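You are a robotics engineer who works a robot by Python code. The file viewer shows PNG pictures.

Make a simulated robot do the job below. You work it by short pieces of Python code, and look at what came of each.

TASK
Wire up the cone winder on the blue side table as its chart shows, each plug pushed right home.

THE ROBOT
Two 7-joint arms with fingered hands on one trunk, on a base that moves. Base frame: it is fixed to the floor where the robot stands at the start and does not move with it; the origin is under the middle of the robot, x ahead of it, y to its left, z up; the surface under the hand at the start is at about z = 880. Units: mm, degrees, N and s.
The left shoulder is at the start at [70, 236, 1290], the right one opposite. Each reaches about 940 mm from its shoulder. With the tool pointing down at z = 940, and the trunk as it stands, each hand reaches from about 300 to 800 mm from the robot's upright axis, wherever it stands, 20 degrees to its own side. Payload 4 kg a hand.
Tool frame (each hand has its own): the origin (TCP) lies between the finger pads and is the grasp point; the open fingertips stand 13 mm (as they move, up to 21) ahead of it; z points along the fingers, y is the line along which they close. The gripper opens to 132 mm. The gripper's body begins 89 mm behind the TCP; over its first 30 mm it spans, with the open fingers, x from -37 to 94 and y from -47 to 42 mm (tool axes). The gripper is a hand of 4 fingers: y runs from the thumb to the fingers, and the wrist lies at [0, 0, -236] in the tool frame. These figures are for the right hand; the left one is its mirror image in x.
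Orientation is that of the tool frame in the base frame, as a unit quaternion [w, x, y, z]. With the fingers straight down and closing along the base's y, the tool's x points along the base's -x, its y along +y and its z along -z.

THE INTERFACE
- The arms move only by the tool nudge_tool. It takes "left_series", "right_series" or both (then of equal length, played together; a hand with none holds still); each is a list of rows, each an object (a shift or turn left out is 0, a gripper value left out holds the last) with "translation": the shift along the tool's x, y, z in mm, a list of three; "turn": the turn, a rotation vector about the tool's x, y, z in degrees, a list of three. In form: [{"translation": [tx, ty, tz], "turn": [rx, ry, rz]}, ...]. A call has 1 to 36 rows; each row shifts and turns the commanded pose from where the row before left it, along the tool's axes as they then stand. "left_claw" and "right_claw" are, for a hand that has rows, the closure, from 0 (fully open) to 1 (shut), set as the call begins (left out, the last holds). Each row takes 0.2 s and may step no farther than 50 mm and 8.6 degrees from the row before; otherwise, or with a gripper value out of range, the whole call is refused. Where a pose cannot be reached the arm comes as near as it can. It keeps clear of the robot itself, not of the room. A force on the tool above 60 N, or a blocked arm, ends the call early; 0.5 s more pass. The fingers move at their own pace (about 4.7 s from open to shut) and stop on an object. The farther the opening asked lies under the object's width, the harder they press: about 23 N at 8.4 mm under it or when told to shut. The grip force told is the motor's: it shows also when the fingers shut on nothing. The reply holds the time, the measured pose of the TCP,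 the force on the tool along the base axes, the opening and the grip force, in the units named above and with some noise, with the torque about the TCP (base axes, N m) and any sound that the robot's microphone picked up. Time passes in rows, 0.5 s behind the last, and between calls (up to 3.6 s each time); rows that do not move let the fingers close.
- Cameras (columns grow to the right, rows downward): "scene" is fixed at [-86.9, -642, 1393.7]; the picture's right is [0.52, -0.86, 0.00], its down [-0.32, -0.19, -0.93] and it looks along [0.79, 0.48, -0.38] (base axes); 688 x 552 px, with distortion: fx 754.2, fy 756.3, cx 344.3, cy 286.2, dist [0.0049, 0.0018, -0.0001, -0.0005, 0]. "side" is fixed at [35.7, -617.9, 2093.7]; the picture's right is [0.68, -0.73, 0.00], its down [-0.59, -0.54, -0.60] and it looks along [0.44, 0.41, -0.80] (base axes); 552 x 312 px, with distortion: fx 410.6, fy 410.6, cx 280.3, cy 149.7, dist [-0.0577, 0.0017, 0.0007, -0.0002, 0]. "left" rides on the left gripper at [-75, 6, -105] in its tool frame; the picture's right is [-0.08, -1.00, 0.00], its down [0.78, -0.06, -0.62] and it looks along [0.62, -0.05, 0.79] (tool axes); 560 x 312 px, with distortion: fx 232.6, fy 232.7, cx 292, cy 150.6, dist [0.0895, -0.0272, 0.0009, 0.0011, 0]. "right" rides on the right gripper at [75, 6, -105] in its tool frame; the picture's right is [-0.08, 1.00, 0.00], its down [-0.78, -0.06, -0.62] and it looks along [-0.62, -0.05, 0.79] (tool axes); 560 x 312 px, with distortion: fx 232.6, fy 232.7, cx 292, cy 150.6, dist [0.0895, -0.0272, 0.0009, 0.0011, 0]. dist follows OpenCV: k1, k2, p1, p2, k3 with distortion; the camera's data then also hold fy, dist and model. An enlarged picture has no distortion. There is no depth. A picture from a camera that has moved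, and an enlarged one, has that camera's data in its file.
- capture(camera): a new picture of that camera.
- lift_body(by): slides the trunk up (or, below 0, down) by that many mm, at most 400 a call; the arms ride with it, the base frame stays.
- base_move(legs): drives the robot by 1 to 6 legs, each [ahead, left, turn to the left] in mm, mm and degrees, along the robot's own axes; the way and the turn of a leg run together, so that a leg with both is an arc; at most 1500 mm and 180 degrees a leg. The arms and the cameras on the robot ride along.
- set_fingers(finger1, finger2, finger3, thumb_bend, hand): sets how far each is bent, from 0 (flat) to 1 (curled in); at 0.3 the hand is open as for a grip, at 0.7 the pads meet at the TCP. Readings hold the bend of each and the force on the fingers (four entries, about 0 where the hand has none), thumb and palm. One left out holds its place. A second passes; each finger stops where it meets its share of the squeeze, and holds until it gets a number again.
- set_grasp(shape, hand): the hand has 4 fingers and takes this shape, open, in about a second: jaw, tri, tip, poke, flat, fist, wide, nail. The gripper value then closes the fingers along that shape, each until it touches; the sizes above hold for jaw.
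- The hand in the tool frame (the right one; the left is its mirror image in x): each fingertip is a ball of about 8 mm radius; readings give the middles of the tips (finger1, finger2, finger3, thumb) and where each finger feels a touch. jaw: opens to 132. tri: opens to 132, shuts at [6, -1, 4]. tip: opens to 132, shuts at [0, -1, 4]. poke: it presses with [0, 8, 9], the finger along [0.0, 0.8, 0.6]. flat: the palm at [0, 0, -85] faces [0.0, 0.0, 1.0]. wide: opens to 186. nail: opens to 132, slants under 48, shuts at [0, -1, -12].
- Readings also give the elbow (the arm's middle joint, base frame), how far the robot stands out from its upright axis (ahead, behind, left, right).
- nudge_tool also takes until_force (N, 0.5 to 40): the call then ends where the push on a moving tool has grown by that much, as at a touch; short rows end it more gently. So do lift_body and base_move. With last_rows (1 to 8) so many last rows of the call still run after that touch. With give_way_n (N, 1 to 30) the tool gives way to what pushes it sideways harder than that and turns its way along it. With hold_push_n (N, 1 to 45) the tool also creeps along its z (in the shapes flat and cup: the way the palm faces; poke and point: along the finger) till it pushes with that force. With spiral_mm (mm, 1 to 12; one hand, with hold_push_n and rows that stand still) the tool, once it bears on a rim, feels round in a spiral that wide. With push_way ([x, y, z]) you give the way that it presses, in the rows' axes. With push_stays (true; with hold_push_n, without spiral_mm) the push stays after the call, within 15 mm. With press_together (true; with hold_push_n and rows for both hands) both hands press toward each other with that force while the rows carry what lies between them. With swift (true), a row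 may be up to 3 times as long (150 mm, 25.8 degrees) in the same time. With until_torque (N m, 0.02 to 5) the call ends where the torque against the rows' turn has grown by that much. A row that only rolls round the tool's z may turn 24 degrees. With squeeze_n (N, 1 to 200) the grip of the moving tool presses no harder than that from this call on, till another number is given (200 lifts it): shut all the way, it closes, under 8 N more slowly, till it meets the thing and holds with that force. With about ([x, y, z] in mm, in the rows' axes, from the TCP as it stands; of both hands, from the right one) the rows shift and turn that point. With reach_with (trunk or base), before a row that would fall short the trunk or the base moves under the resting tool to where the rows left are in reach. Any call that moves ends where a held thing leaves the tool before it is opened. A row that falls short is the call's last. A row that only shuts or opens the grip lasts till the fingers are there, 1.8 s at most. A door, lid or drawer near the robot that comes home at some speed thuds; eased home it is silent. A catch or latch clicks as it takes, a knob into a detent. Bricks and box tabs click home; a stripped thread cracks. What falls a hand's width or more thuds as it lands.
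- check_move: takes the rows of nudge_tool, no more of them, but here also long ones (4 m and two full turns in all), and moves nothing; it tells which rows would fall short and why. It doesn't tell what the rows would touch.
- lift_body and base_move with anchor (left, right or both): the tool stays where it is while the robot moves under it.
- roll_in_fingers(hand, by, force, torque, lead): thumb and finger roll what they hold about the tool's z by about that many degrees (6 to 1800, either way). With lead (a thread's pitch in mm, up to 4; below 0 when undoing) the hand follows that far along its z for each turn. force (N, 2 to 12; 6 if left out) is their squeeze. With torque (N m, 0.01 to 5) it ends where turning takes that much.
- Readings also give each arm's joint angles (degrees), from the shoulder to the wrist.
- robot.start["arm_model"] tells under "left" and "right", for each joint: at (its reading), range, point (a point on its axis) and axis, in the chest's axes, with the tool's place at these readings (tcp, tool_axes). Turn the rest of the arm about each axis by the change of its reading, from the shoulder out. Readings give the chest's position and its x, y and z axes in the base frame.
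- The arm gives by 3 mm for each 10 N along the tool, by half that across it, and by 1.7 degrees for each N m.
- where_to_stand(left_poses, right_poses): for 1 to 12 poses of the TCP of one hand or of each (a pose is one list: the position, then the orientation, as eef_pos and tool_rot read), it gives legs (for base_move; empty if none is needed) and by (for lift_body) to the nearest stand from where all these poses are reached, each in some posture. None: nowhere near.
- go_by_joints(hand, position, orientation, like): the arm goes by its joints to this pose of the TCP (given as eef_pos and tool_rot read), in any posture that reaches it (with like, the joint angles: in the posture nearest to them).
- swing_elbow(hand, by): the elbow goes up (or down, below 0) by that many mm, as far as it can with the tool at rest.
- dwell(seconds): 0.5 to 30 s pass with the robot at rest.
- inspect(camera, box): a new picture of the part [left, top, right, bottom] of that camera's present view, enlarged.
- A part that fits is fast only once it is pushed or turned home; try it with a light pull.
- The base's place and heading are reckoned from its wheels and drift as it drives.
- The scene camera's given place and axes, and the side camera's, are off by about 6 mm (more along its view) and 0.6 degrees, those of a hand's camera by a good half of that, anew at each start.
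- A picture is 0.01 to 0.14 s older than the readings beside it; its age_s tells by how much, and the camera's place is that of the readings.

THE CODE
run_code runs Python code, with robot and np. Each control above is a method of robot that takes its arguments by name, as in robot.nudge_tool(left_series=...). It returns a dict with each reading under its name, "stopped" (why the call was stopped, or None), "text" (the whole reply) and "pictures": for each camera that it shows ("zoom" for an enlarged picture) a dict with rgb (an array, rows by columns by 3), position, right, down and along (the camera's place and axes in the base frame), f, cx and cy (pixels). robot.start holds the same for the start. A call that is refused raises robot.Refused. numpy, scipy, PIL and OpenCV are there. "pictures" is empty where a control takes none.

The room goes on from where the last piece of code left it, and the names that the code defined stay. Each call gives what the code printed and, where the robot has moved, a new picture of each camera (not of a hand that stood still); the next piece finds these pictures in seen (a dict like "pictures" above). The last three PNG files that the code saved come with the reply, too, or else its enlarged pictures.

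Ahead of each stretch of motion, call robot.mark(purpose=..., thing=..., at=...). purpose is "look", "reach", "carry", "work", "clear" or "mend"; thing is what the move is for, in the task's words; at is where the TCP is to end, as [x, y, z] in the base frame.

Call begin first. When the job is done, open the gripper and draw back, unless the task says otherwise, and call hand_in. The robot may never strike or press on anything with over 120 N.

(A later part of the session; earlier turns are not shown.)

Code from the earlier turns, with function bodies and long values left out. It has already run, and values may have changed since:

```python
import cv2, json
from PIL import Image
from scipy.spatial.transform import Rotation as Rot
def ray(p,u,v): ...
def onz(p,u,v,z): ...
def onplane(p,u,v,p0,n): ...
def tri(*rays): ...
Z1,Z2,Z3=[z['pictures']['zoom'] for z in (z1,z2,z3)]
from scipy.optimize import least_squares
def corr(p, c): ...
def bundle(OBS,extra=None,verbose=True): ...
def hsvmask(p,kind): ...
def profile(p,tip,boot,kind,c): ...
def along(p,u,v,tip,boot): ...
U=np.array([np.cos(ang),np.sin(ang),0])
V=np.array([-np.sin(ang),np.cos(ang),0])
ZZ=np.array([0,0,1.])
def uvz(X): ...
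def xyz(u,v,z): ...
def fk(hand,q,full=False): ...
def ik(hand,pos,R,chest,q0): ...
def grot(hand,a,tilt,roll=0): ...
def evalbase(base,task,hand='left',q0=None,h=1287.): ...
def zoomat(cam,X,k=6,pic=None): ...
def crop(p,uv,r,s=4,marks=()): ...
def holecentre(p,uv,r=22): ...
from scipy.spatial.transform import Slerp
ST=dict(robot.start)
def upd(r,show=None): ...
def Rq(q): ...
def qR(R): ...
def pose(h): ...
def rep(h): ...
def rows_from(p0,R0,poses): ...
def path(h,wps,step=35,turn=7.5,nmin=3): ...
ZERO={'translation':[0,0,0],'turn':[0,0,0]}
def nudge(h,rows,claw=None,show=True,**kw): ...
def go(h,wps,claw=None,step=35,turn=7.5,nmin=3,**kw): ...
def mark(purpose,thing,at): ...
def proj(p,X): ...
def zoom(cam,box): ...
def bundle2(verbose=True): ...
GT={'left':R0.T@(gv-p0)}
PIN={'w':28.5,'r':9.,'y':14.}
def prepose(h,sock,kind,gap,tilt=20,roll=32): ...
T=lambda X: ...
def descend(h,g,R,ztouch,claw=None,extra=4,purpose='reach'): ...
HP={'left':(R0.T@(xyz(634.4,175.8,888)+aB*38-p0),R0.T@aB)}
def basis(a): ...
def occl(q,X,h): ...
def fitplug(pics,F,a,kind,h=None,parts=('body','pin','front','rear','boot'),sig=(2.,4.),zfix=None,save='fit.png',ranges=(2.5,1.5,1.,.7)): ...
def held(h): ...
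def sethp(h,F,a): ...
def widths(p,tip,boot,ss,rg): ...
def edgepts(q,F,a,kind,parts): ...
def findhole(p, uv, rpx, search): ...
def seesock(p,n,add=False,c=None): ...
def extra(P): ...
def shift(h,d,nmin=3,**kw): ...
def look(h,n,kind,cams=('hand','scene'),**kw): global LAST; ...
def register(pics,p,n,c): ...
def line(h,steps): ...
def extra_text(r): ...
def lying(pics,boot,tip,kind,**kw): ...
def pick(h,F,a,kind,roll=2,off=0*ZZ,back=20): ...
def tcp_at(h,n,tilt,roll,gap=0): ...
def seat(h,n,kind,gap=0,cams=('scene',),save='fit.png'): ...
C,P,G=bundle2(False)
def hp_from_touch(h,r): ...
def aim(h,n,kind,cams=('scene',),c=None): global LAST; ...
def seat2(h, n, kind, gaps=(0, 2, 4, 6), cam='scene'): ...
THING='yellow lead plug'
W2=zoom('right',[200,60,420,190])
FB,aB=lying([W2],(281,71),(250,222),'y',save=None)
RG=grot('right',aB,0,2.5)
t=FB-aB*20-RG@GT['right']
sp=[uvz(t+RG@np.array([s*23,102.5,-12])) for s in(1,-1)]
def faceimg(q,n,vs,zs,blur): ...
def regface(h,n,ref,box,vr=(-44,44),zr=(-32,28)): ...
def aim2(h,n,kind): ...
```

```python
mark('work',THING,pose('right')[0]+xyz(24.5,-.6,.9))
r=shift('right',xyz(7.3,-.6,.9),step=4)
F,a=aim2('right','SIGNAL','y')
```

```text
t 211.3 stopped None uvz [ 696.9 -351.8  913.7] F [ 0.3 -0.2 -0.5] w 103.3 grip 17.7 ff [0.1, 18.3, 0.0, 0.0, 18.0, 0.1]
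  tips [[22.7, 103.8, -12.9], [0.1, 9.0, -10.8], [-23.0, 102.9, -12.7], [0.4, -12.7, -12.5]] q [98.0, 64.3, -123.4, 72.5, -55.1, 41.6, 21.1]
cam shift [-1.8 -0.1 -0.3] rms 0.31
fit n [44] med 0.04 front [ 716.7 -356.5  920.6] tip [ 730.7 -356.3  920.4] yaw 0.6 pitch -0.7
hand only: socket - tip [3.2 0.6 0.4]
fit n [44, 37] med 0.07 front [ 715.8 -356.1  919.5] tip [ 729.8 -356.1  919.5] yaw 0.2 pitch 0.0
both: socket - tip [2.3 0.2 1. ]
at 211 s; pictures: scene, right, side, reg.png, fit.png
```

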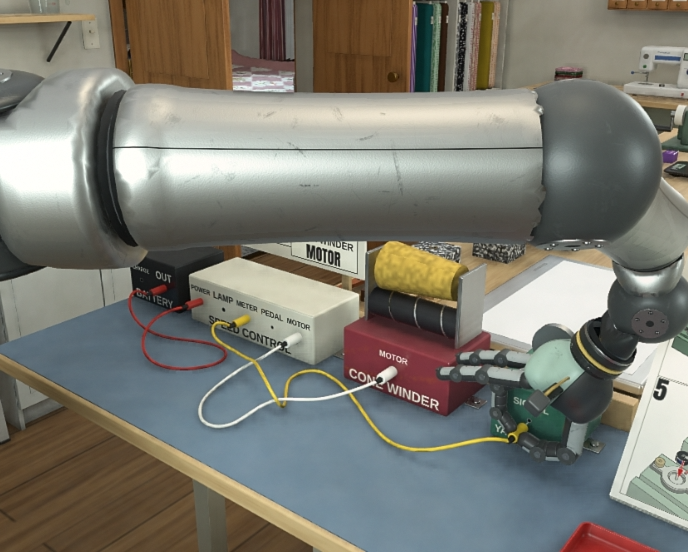

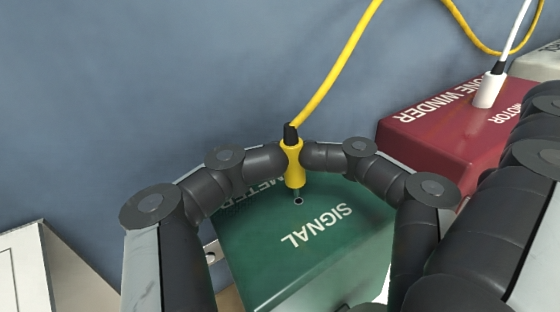

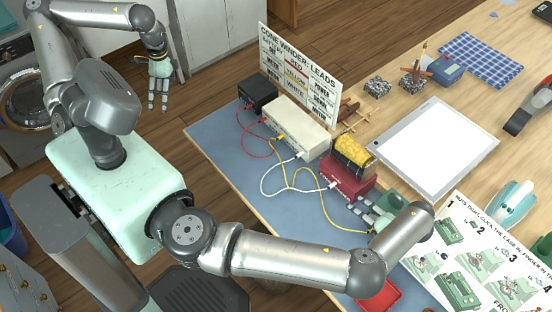

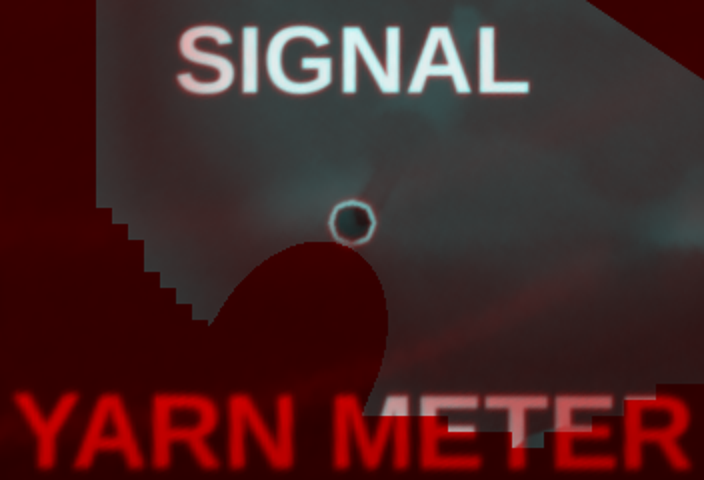

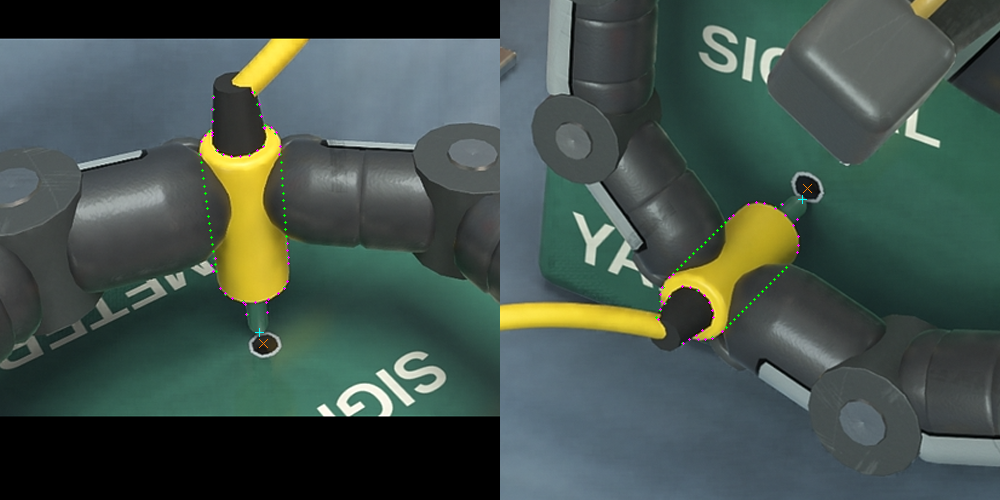

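```python
r=nudge('right',line('right',[xyz(.4,.4,.8),U*.6]+[U*.8]*4+[U*1.2]*3),until_force=5); extra_text(r); print(ST['right_moment'],r.get('right_touch'))
g=seat2('right','SIGNAL','y')
if 5<g<12:
    Fv=uvz(np.array(ST['right_ft_force']))
    r=nudge('right',line('right',[xyz(1.2,np.clip(Fv[1]*.2,-.6,.6),np.clip(Fv[2]*.2,-.6,.6))]+[U*1.2]*(int(round((g+4.8)/1.2))-1)),until_force=17); extra_text(r); print(ST['right_moment'],r.get('right_touch'))
    g=seat2('right','SIGNAL','y')
```

```text
t 213.4 stopped None uvz [ 703.2 -350.6  915.1] F [-1.   0.1  0.6] w 103.3 grip 18.1 ff [0.1, 18.1, 0.0, 0.0, 18.1, 0.0]
  tips [[22.7, 103.8, -12.9], [0.1, 9.0, -10.8], [-23.0, 102.9, -12.7], [0.4, -12.7, -12.5]] q [97.8, 63.0, -123.4, 70.8, -55.3, 42.5, 20.9]
[]
[0.02, 0.01, 0.01] [None, [0.7, 3.7, -9.0], None, [-0.6, -7.4, -10.3]]
SIGNAL gap 9.5
t 216.1 stopped None uvz [ 712.9 -351.3  913.9] F [-11.3  -0.6   0.8] w 103.3 grip 18.9 ff [0.0, 18.5, 0.0, 0.1, 19.0, 0.1]
  tips [[22.7, 103.8, -12.9], [0.1, 9.0, -10.8], [-23.0, 102.9, -12.7], [0.4, -12.7, -12.5]] q [96.8, 60.3, -123.6, 66.9, -55.3, 44.4, 20.5]
['heard: snap']
[-0.02, -0.09, -0.08] [None, [1.1, 3.6, -9.3], None, [0.9, -6.5, -9.9]]
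SIGNAL gap -0.5
at 216 s; pictures: scene, right, side, seat_SIGNAL.png
```

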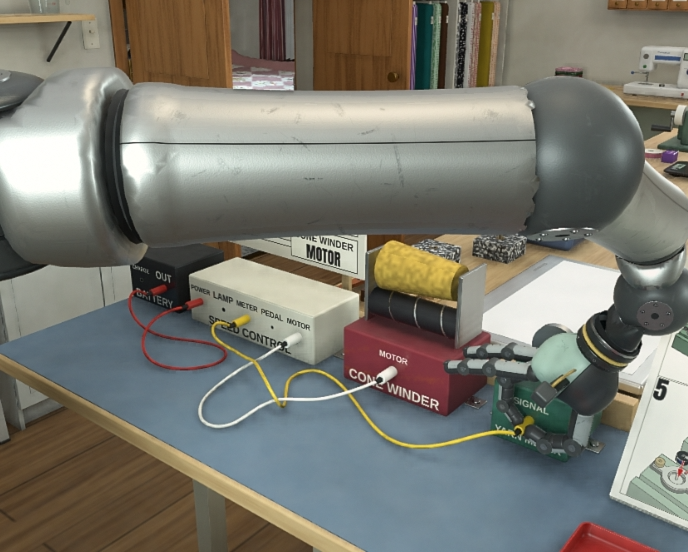

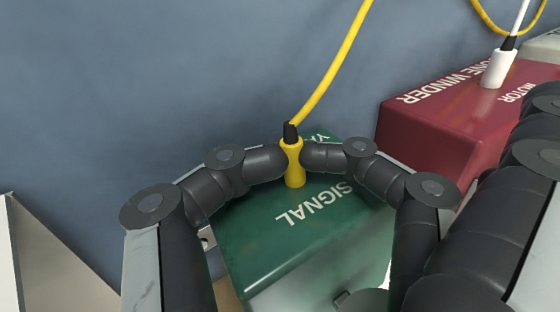

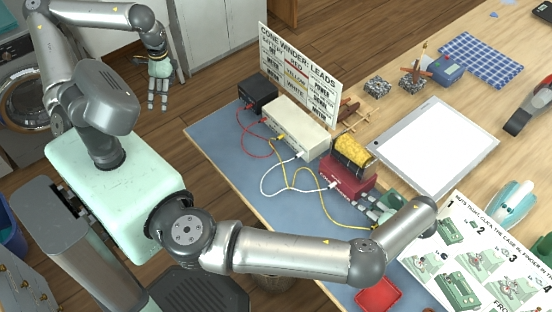

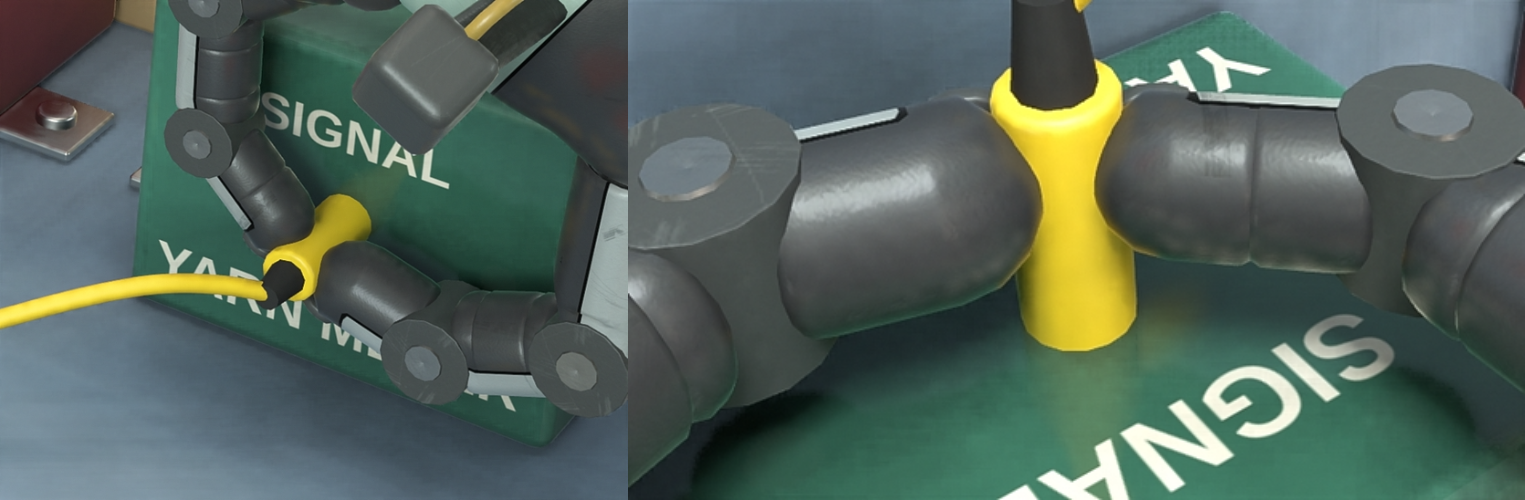

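```python
r=nudge('right',line('right',[-U*1.5]*5)); extra_text(r)
if uvz(np.array(ST['right_ft_force']))[0]<1: r=nudge('right',line('right',[-U*.8]*2))
g=seat2(None,'SIGNAL','y')
p0,R0=pose('right'); up=p0-R0[:,2]*35-U*10; park=xyz(520,-350,1090); RP=grot('right',U,0,8)
rows=[ZERO]*2+path('right',[(up,None),(park,RP)],step=18)
c=robot.check_move(right_series=rows); print(c['text'][:100])
if 'every row' in c['text'] and g<.6:
    mark('clear',THING,park)
    r=upd(robot.nudge_tool(right_series=rows,left_series=[ZERO]*len(rows),right_claw=0.0,left_claw=0.0),'right'); extra_text(r)
    tiles=[];t2=[]
    for n,k in(('OUT','r'),('POWER','r'),('METER','y'),('SMOTOR','w'),('WMOTOR','w'),('SIGNAL','y')):
        seat2(None,n,k)
        p=zoomat('scene',P[n],6); tiles.append(cv2.resize(crop(p,proj(corr(p,C['scene']),P[n]),170,1),(400,400)))
        p=zoomat('side',P[n],6); t2.append(cv2.resize(crop(p,proj(corr(p,C['side']),P[n]),70,3),(400,400)))
    Image.fromarray(np.vstack([np.hstack(tiles[:3]),np.hstack(tiles[3:])])).save('all_scene.png')
    Image.fromarray(np.vstack([np.hstack(t2[:3]),np.hstack(t2[3:])])).save('all_side.png')
```

```text
t 217.3 stopped None uvz [ 712.4 -350.4  914. ] F [ 3.3 -0.8 -0.5] w 103.2 grip 18.9 ff [0.1, 18.4, 0.0, 0.0, 19.3, 0.0]
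  tips [[22.7, 103.8, -12.9], [0.1, 9.0, -10.8], [-23.0, 102.9, -12.7], [0.4, -12.7, -12.5]] q [97.2, 61.4, -123.2, 68.2, -55.3, 43.7, 20.4]
[]
SIGNAL gap -0.3
right hand would fall short: row 16, 17, 18, 19, 20 (row 16: joint 3, 5 at its end (1 is at the shou
at 217 s; pictures: scene, side, seat_SIGNAL.png
```

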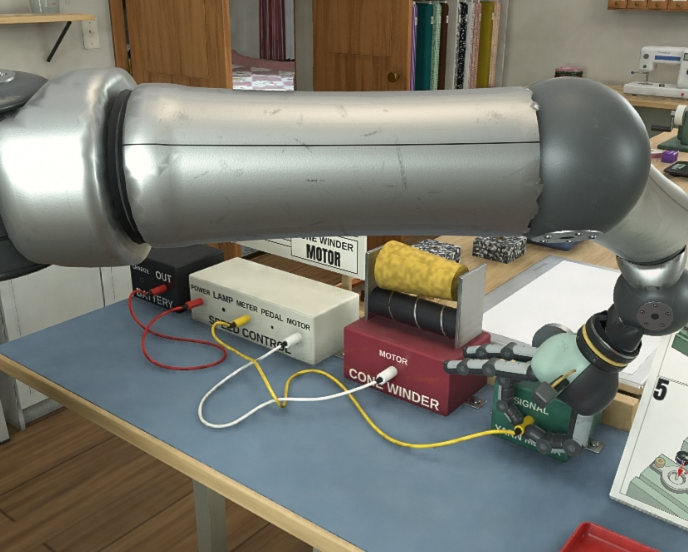

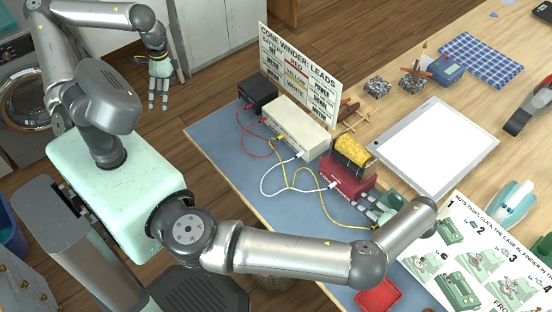

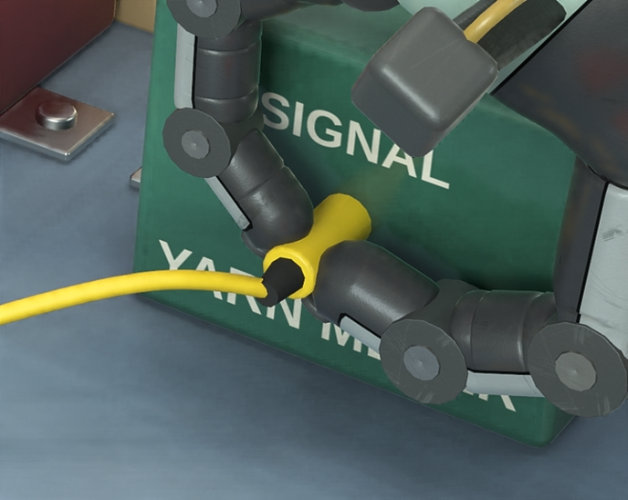

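```python
for park,RP in((xyz(560,-350,1070),grot('right',U,15,25)),(xyz(580,-330,1060),grot('right',U,25,25)),(xyz(590,-350,1030),grot('right',U,15,30))):
    rows=[ZERO]*2+path('right',[(up,None),(park,RP)],step=15)
    c=robot.check_move(right_series=rows); print(c['text'][:100])
    if 'every row' in c['text']: break
if 'every row' in c['text']:
    mark('clear',THING,park)
    r=upd(robot.nudge_tool(right_series=rows,left_series=[ZERO]*len(rows),right_claw=0.0,left_claw=0.0),'right'); extra_text(r)
    tiles=[];t2=[]
    for n,k in(('OUT','r'),('POWER','r'),('METER','y'),('SMOTOR','w'),('WMOTOR','w'),('SIGNAL','y')):
        seat2(None,n,k)
        p=zoomat('scene',P[n],6); tiles.append(cv2.resize(crop(p,proj(corr(p,C['scene']),P[n]),170,1),(400,400)))
        p=zoomat('side',P[n],6); t2.append(cv2.resize(crop(p,proj(corr(p,C['side']),P[n]),70,3),(400,400)))
    Image.fromarray(np.vstack([np.hstack(tiles[:3]),np.hstack(tiles[3:])])).save('all_scene.png')
    Image.fromarray(np.vstack([np.hstack(t2[:3]),np.hstack(t2[3:])])).save('all_side.png')
```

```text
every row is in reach
right fingertips at the last pose, as now bent (base frame): [[497.0, -322.0, 
t 224.9 stopped None uvz [ 557.2 -350.5 1070.5] F [-0.4  0.2 -0.8] w 131.5 grip 0.1 ff [0.0, 0.0, 0.1, 0.1, 0.0, 0.0]
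  tips [[22.7, 103.8, -12.9], [0.3, 74.4, 3.8], [-23.6, 102.7, -12.3], [0.3, -75.8, 3.6]] q [117.1, 102.4, -99.3, 123.4, -81.4, 17.9, 36.3]
[]
OUT gap -1.1
POWER gap -1.9
METER gap -1.5
SMOTOR gap 4.5
WMOTOR gap -0.3
SIGNAL gap -1.1
at 225 s; pictures: scene, right, left, side, seat_SIGNAL.png, all_scene.png, all_side.png
```

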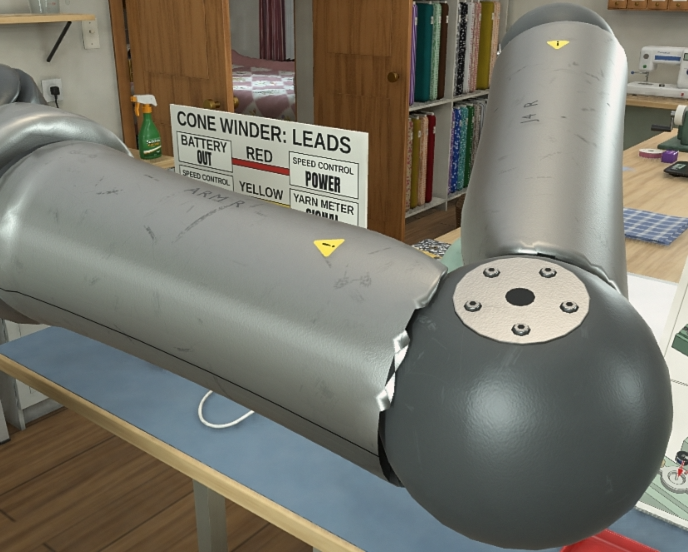

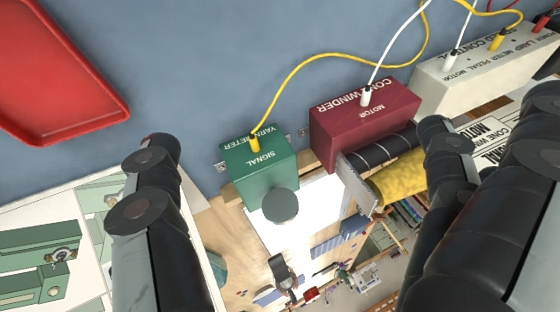

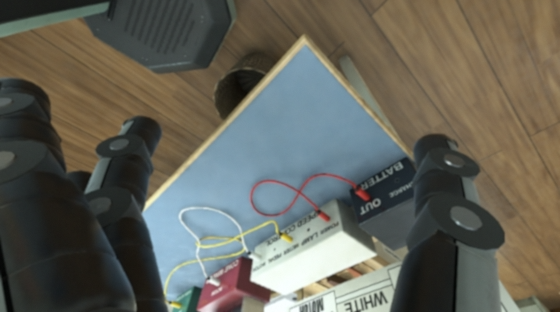

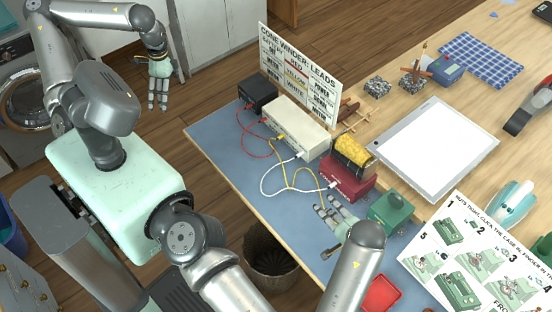

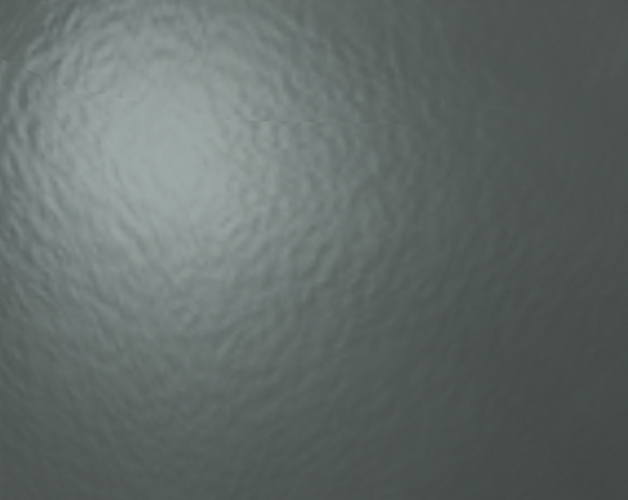

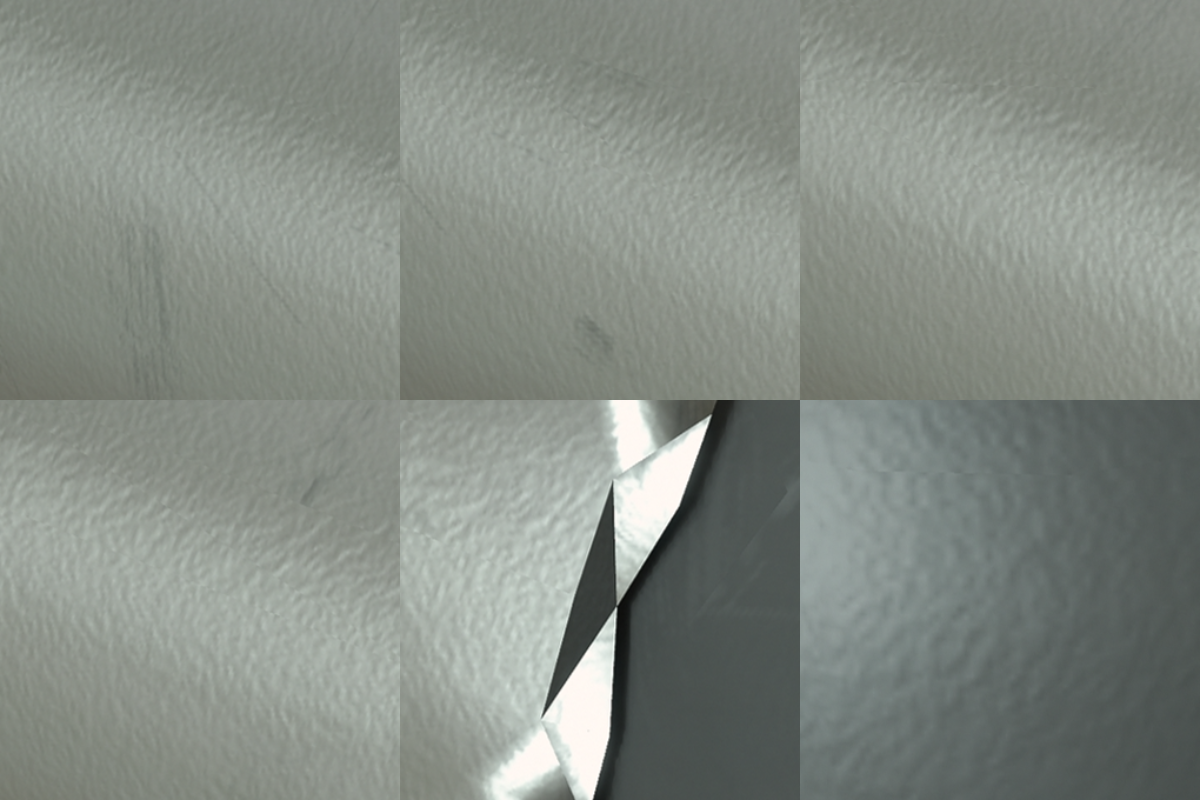

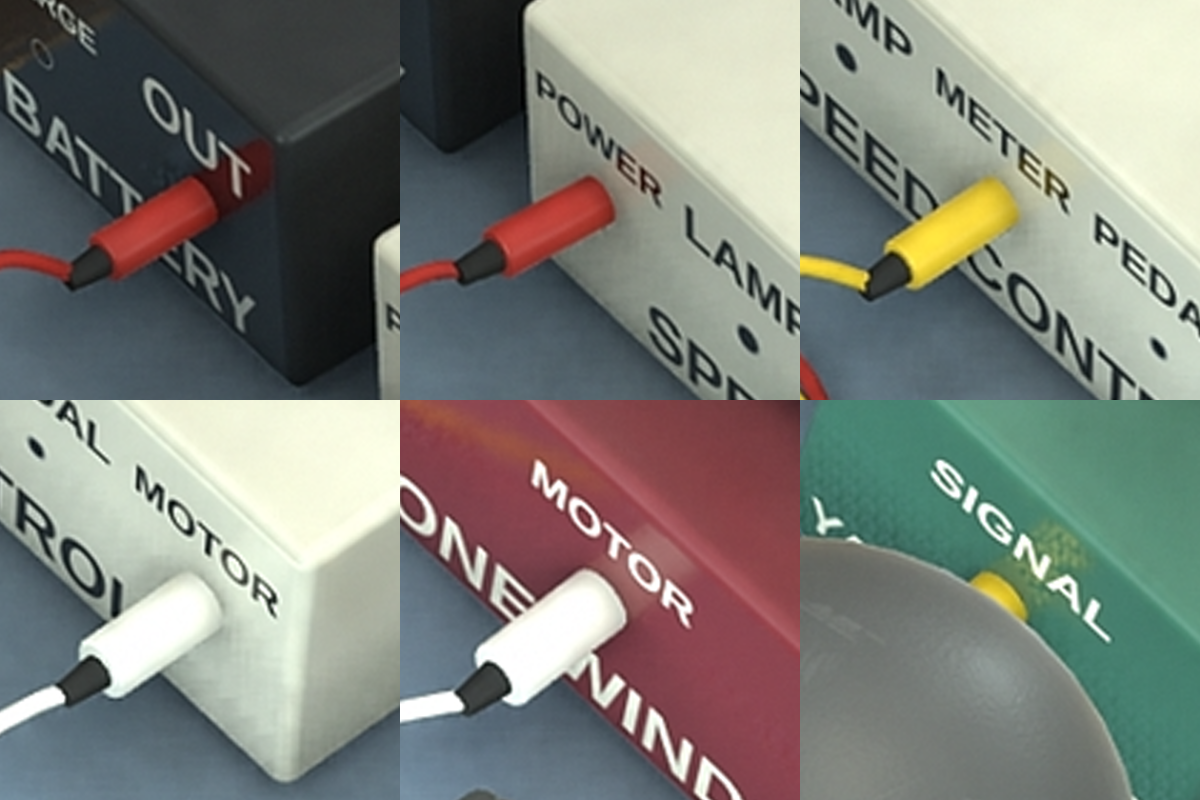

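```python
for n,k in(('OUT','r'),('POWER','r'),('METER','y'),('SMOTOR','w'),('WMOTOR','w')): seat2(None,n,k,cam='side')
t=[zoomat('right',P[n]-U*8,6)['rgb'] for n in('SIGNAL','WMOTOR','SMOTOR','METER')]+[zoomat('left',P[n]-U*8,6)['rgb'] for n in('POWER','OUT')]
Image.fromarray(np.vstack([np.hstack(t[:2]),np.hstack(t[2:4]),np.hstack(t[4:])])).save('hands.png')
Image.fromarray(zoom('side',[200,70,470,290])['rgb']).save('over.png')
```

```text
OUT gap -0.5
POWER gap -0.5
METER gap -0.5
SMOTOR gap -0.3
WMOTOR gap 0.1
at 225 s; pictures: seat_WMOTOR.png, hands.png, over.png
```

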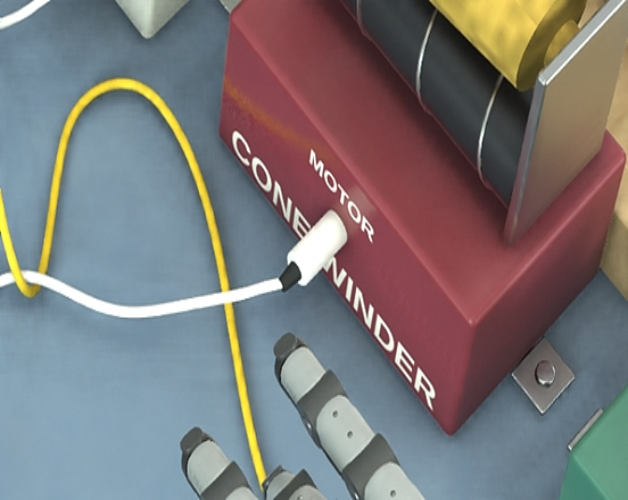

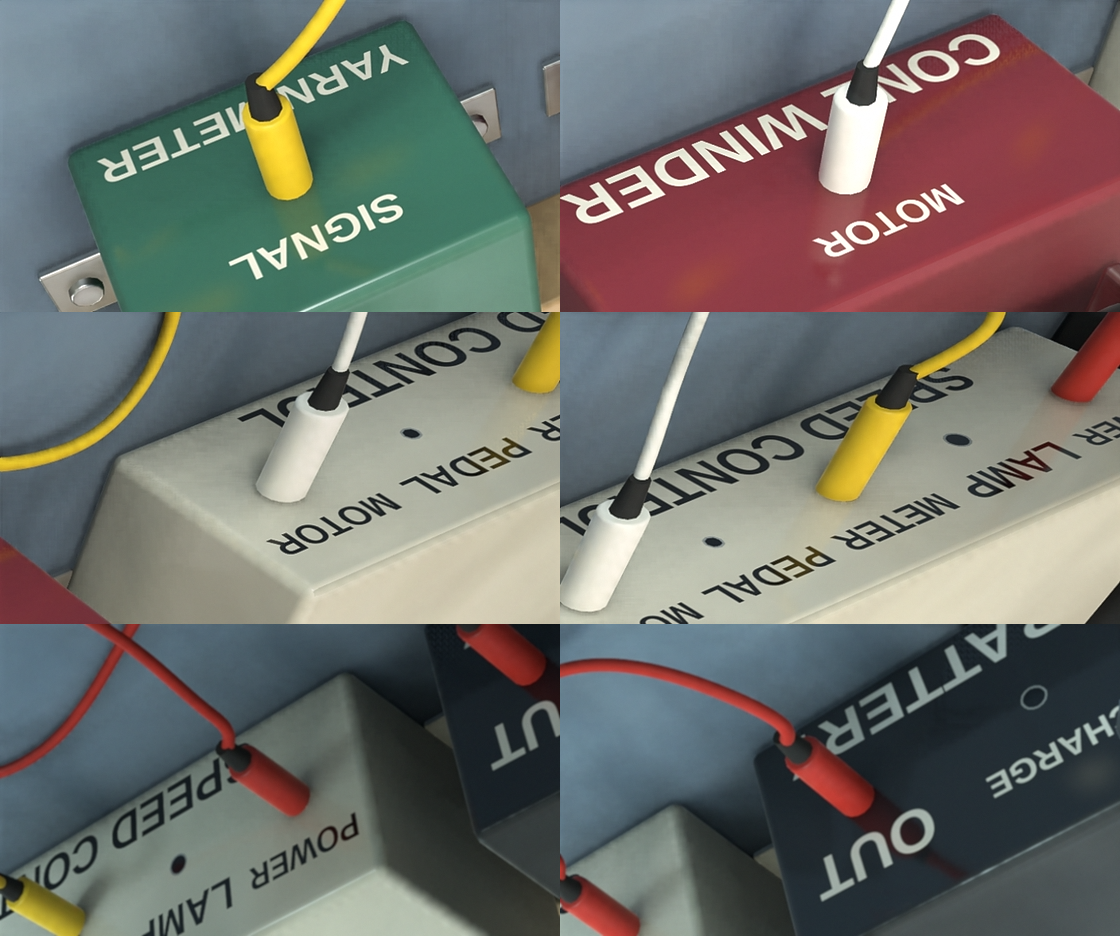

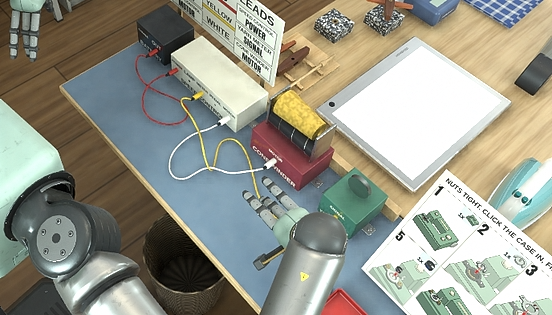

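Request:
hand_in()

```text
Handed in.
```

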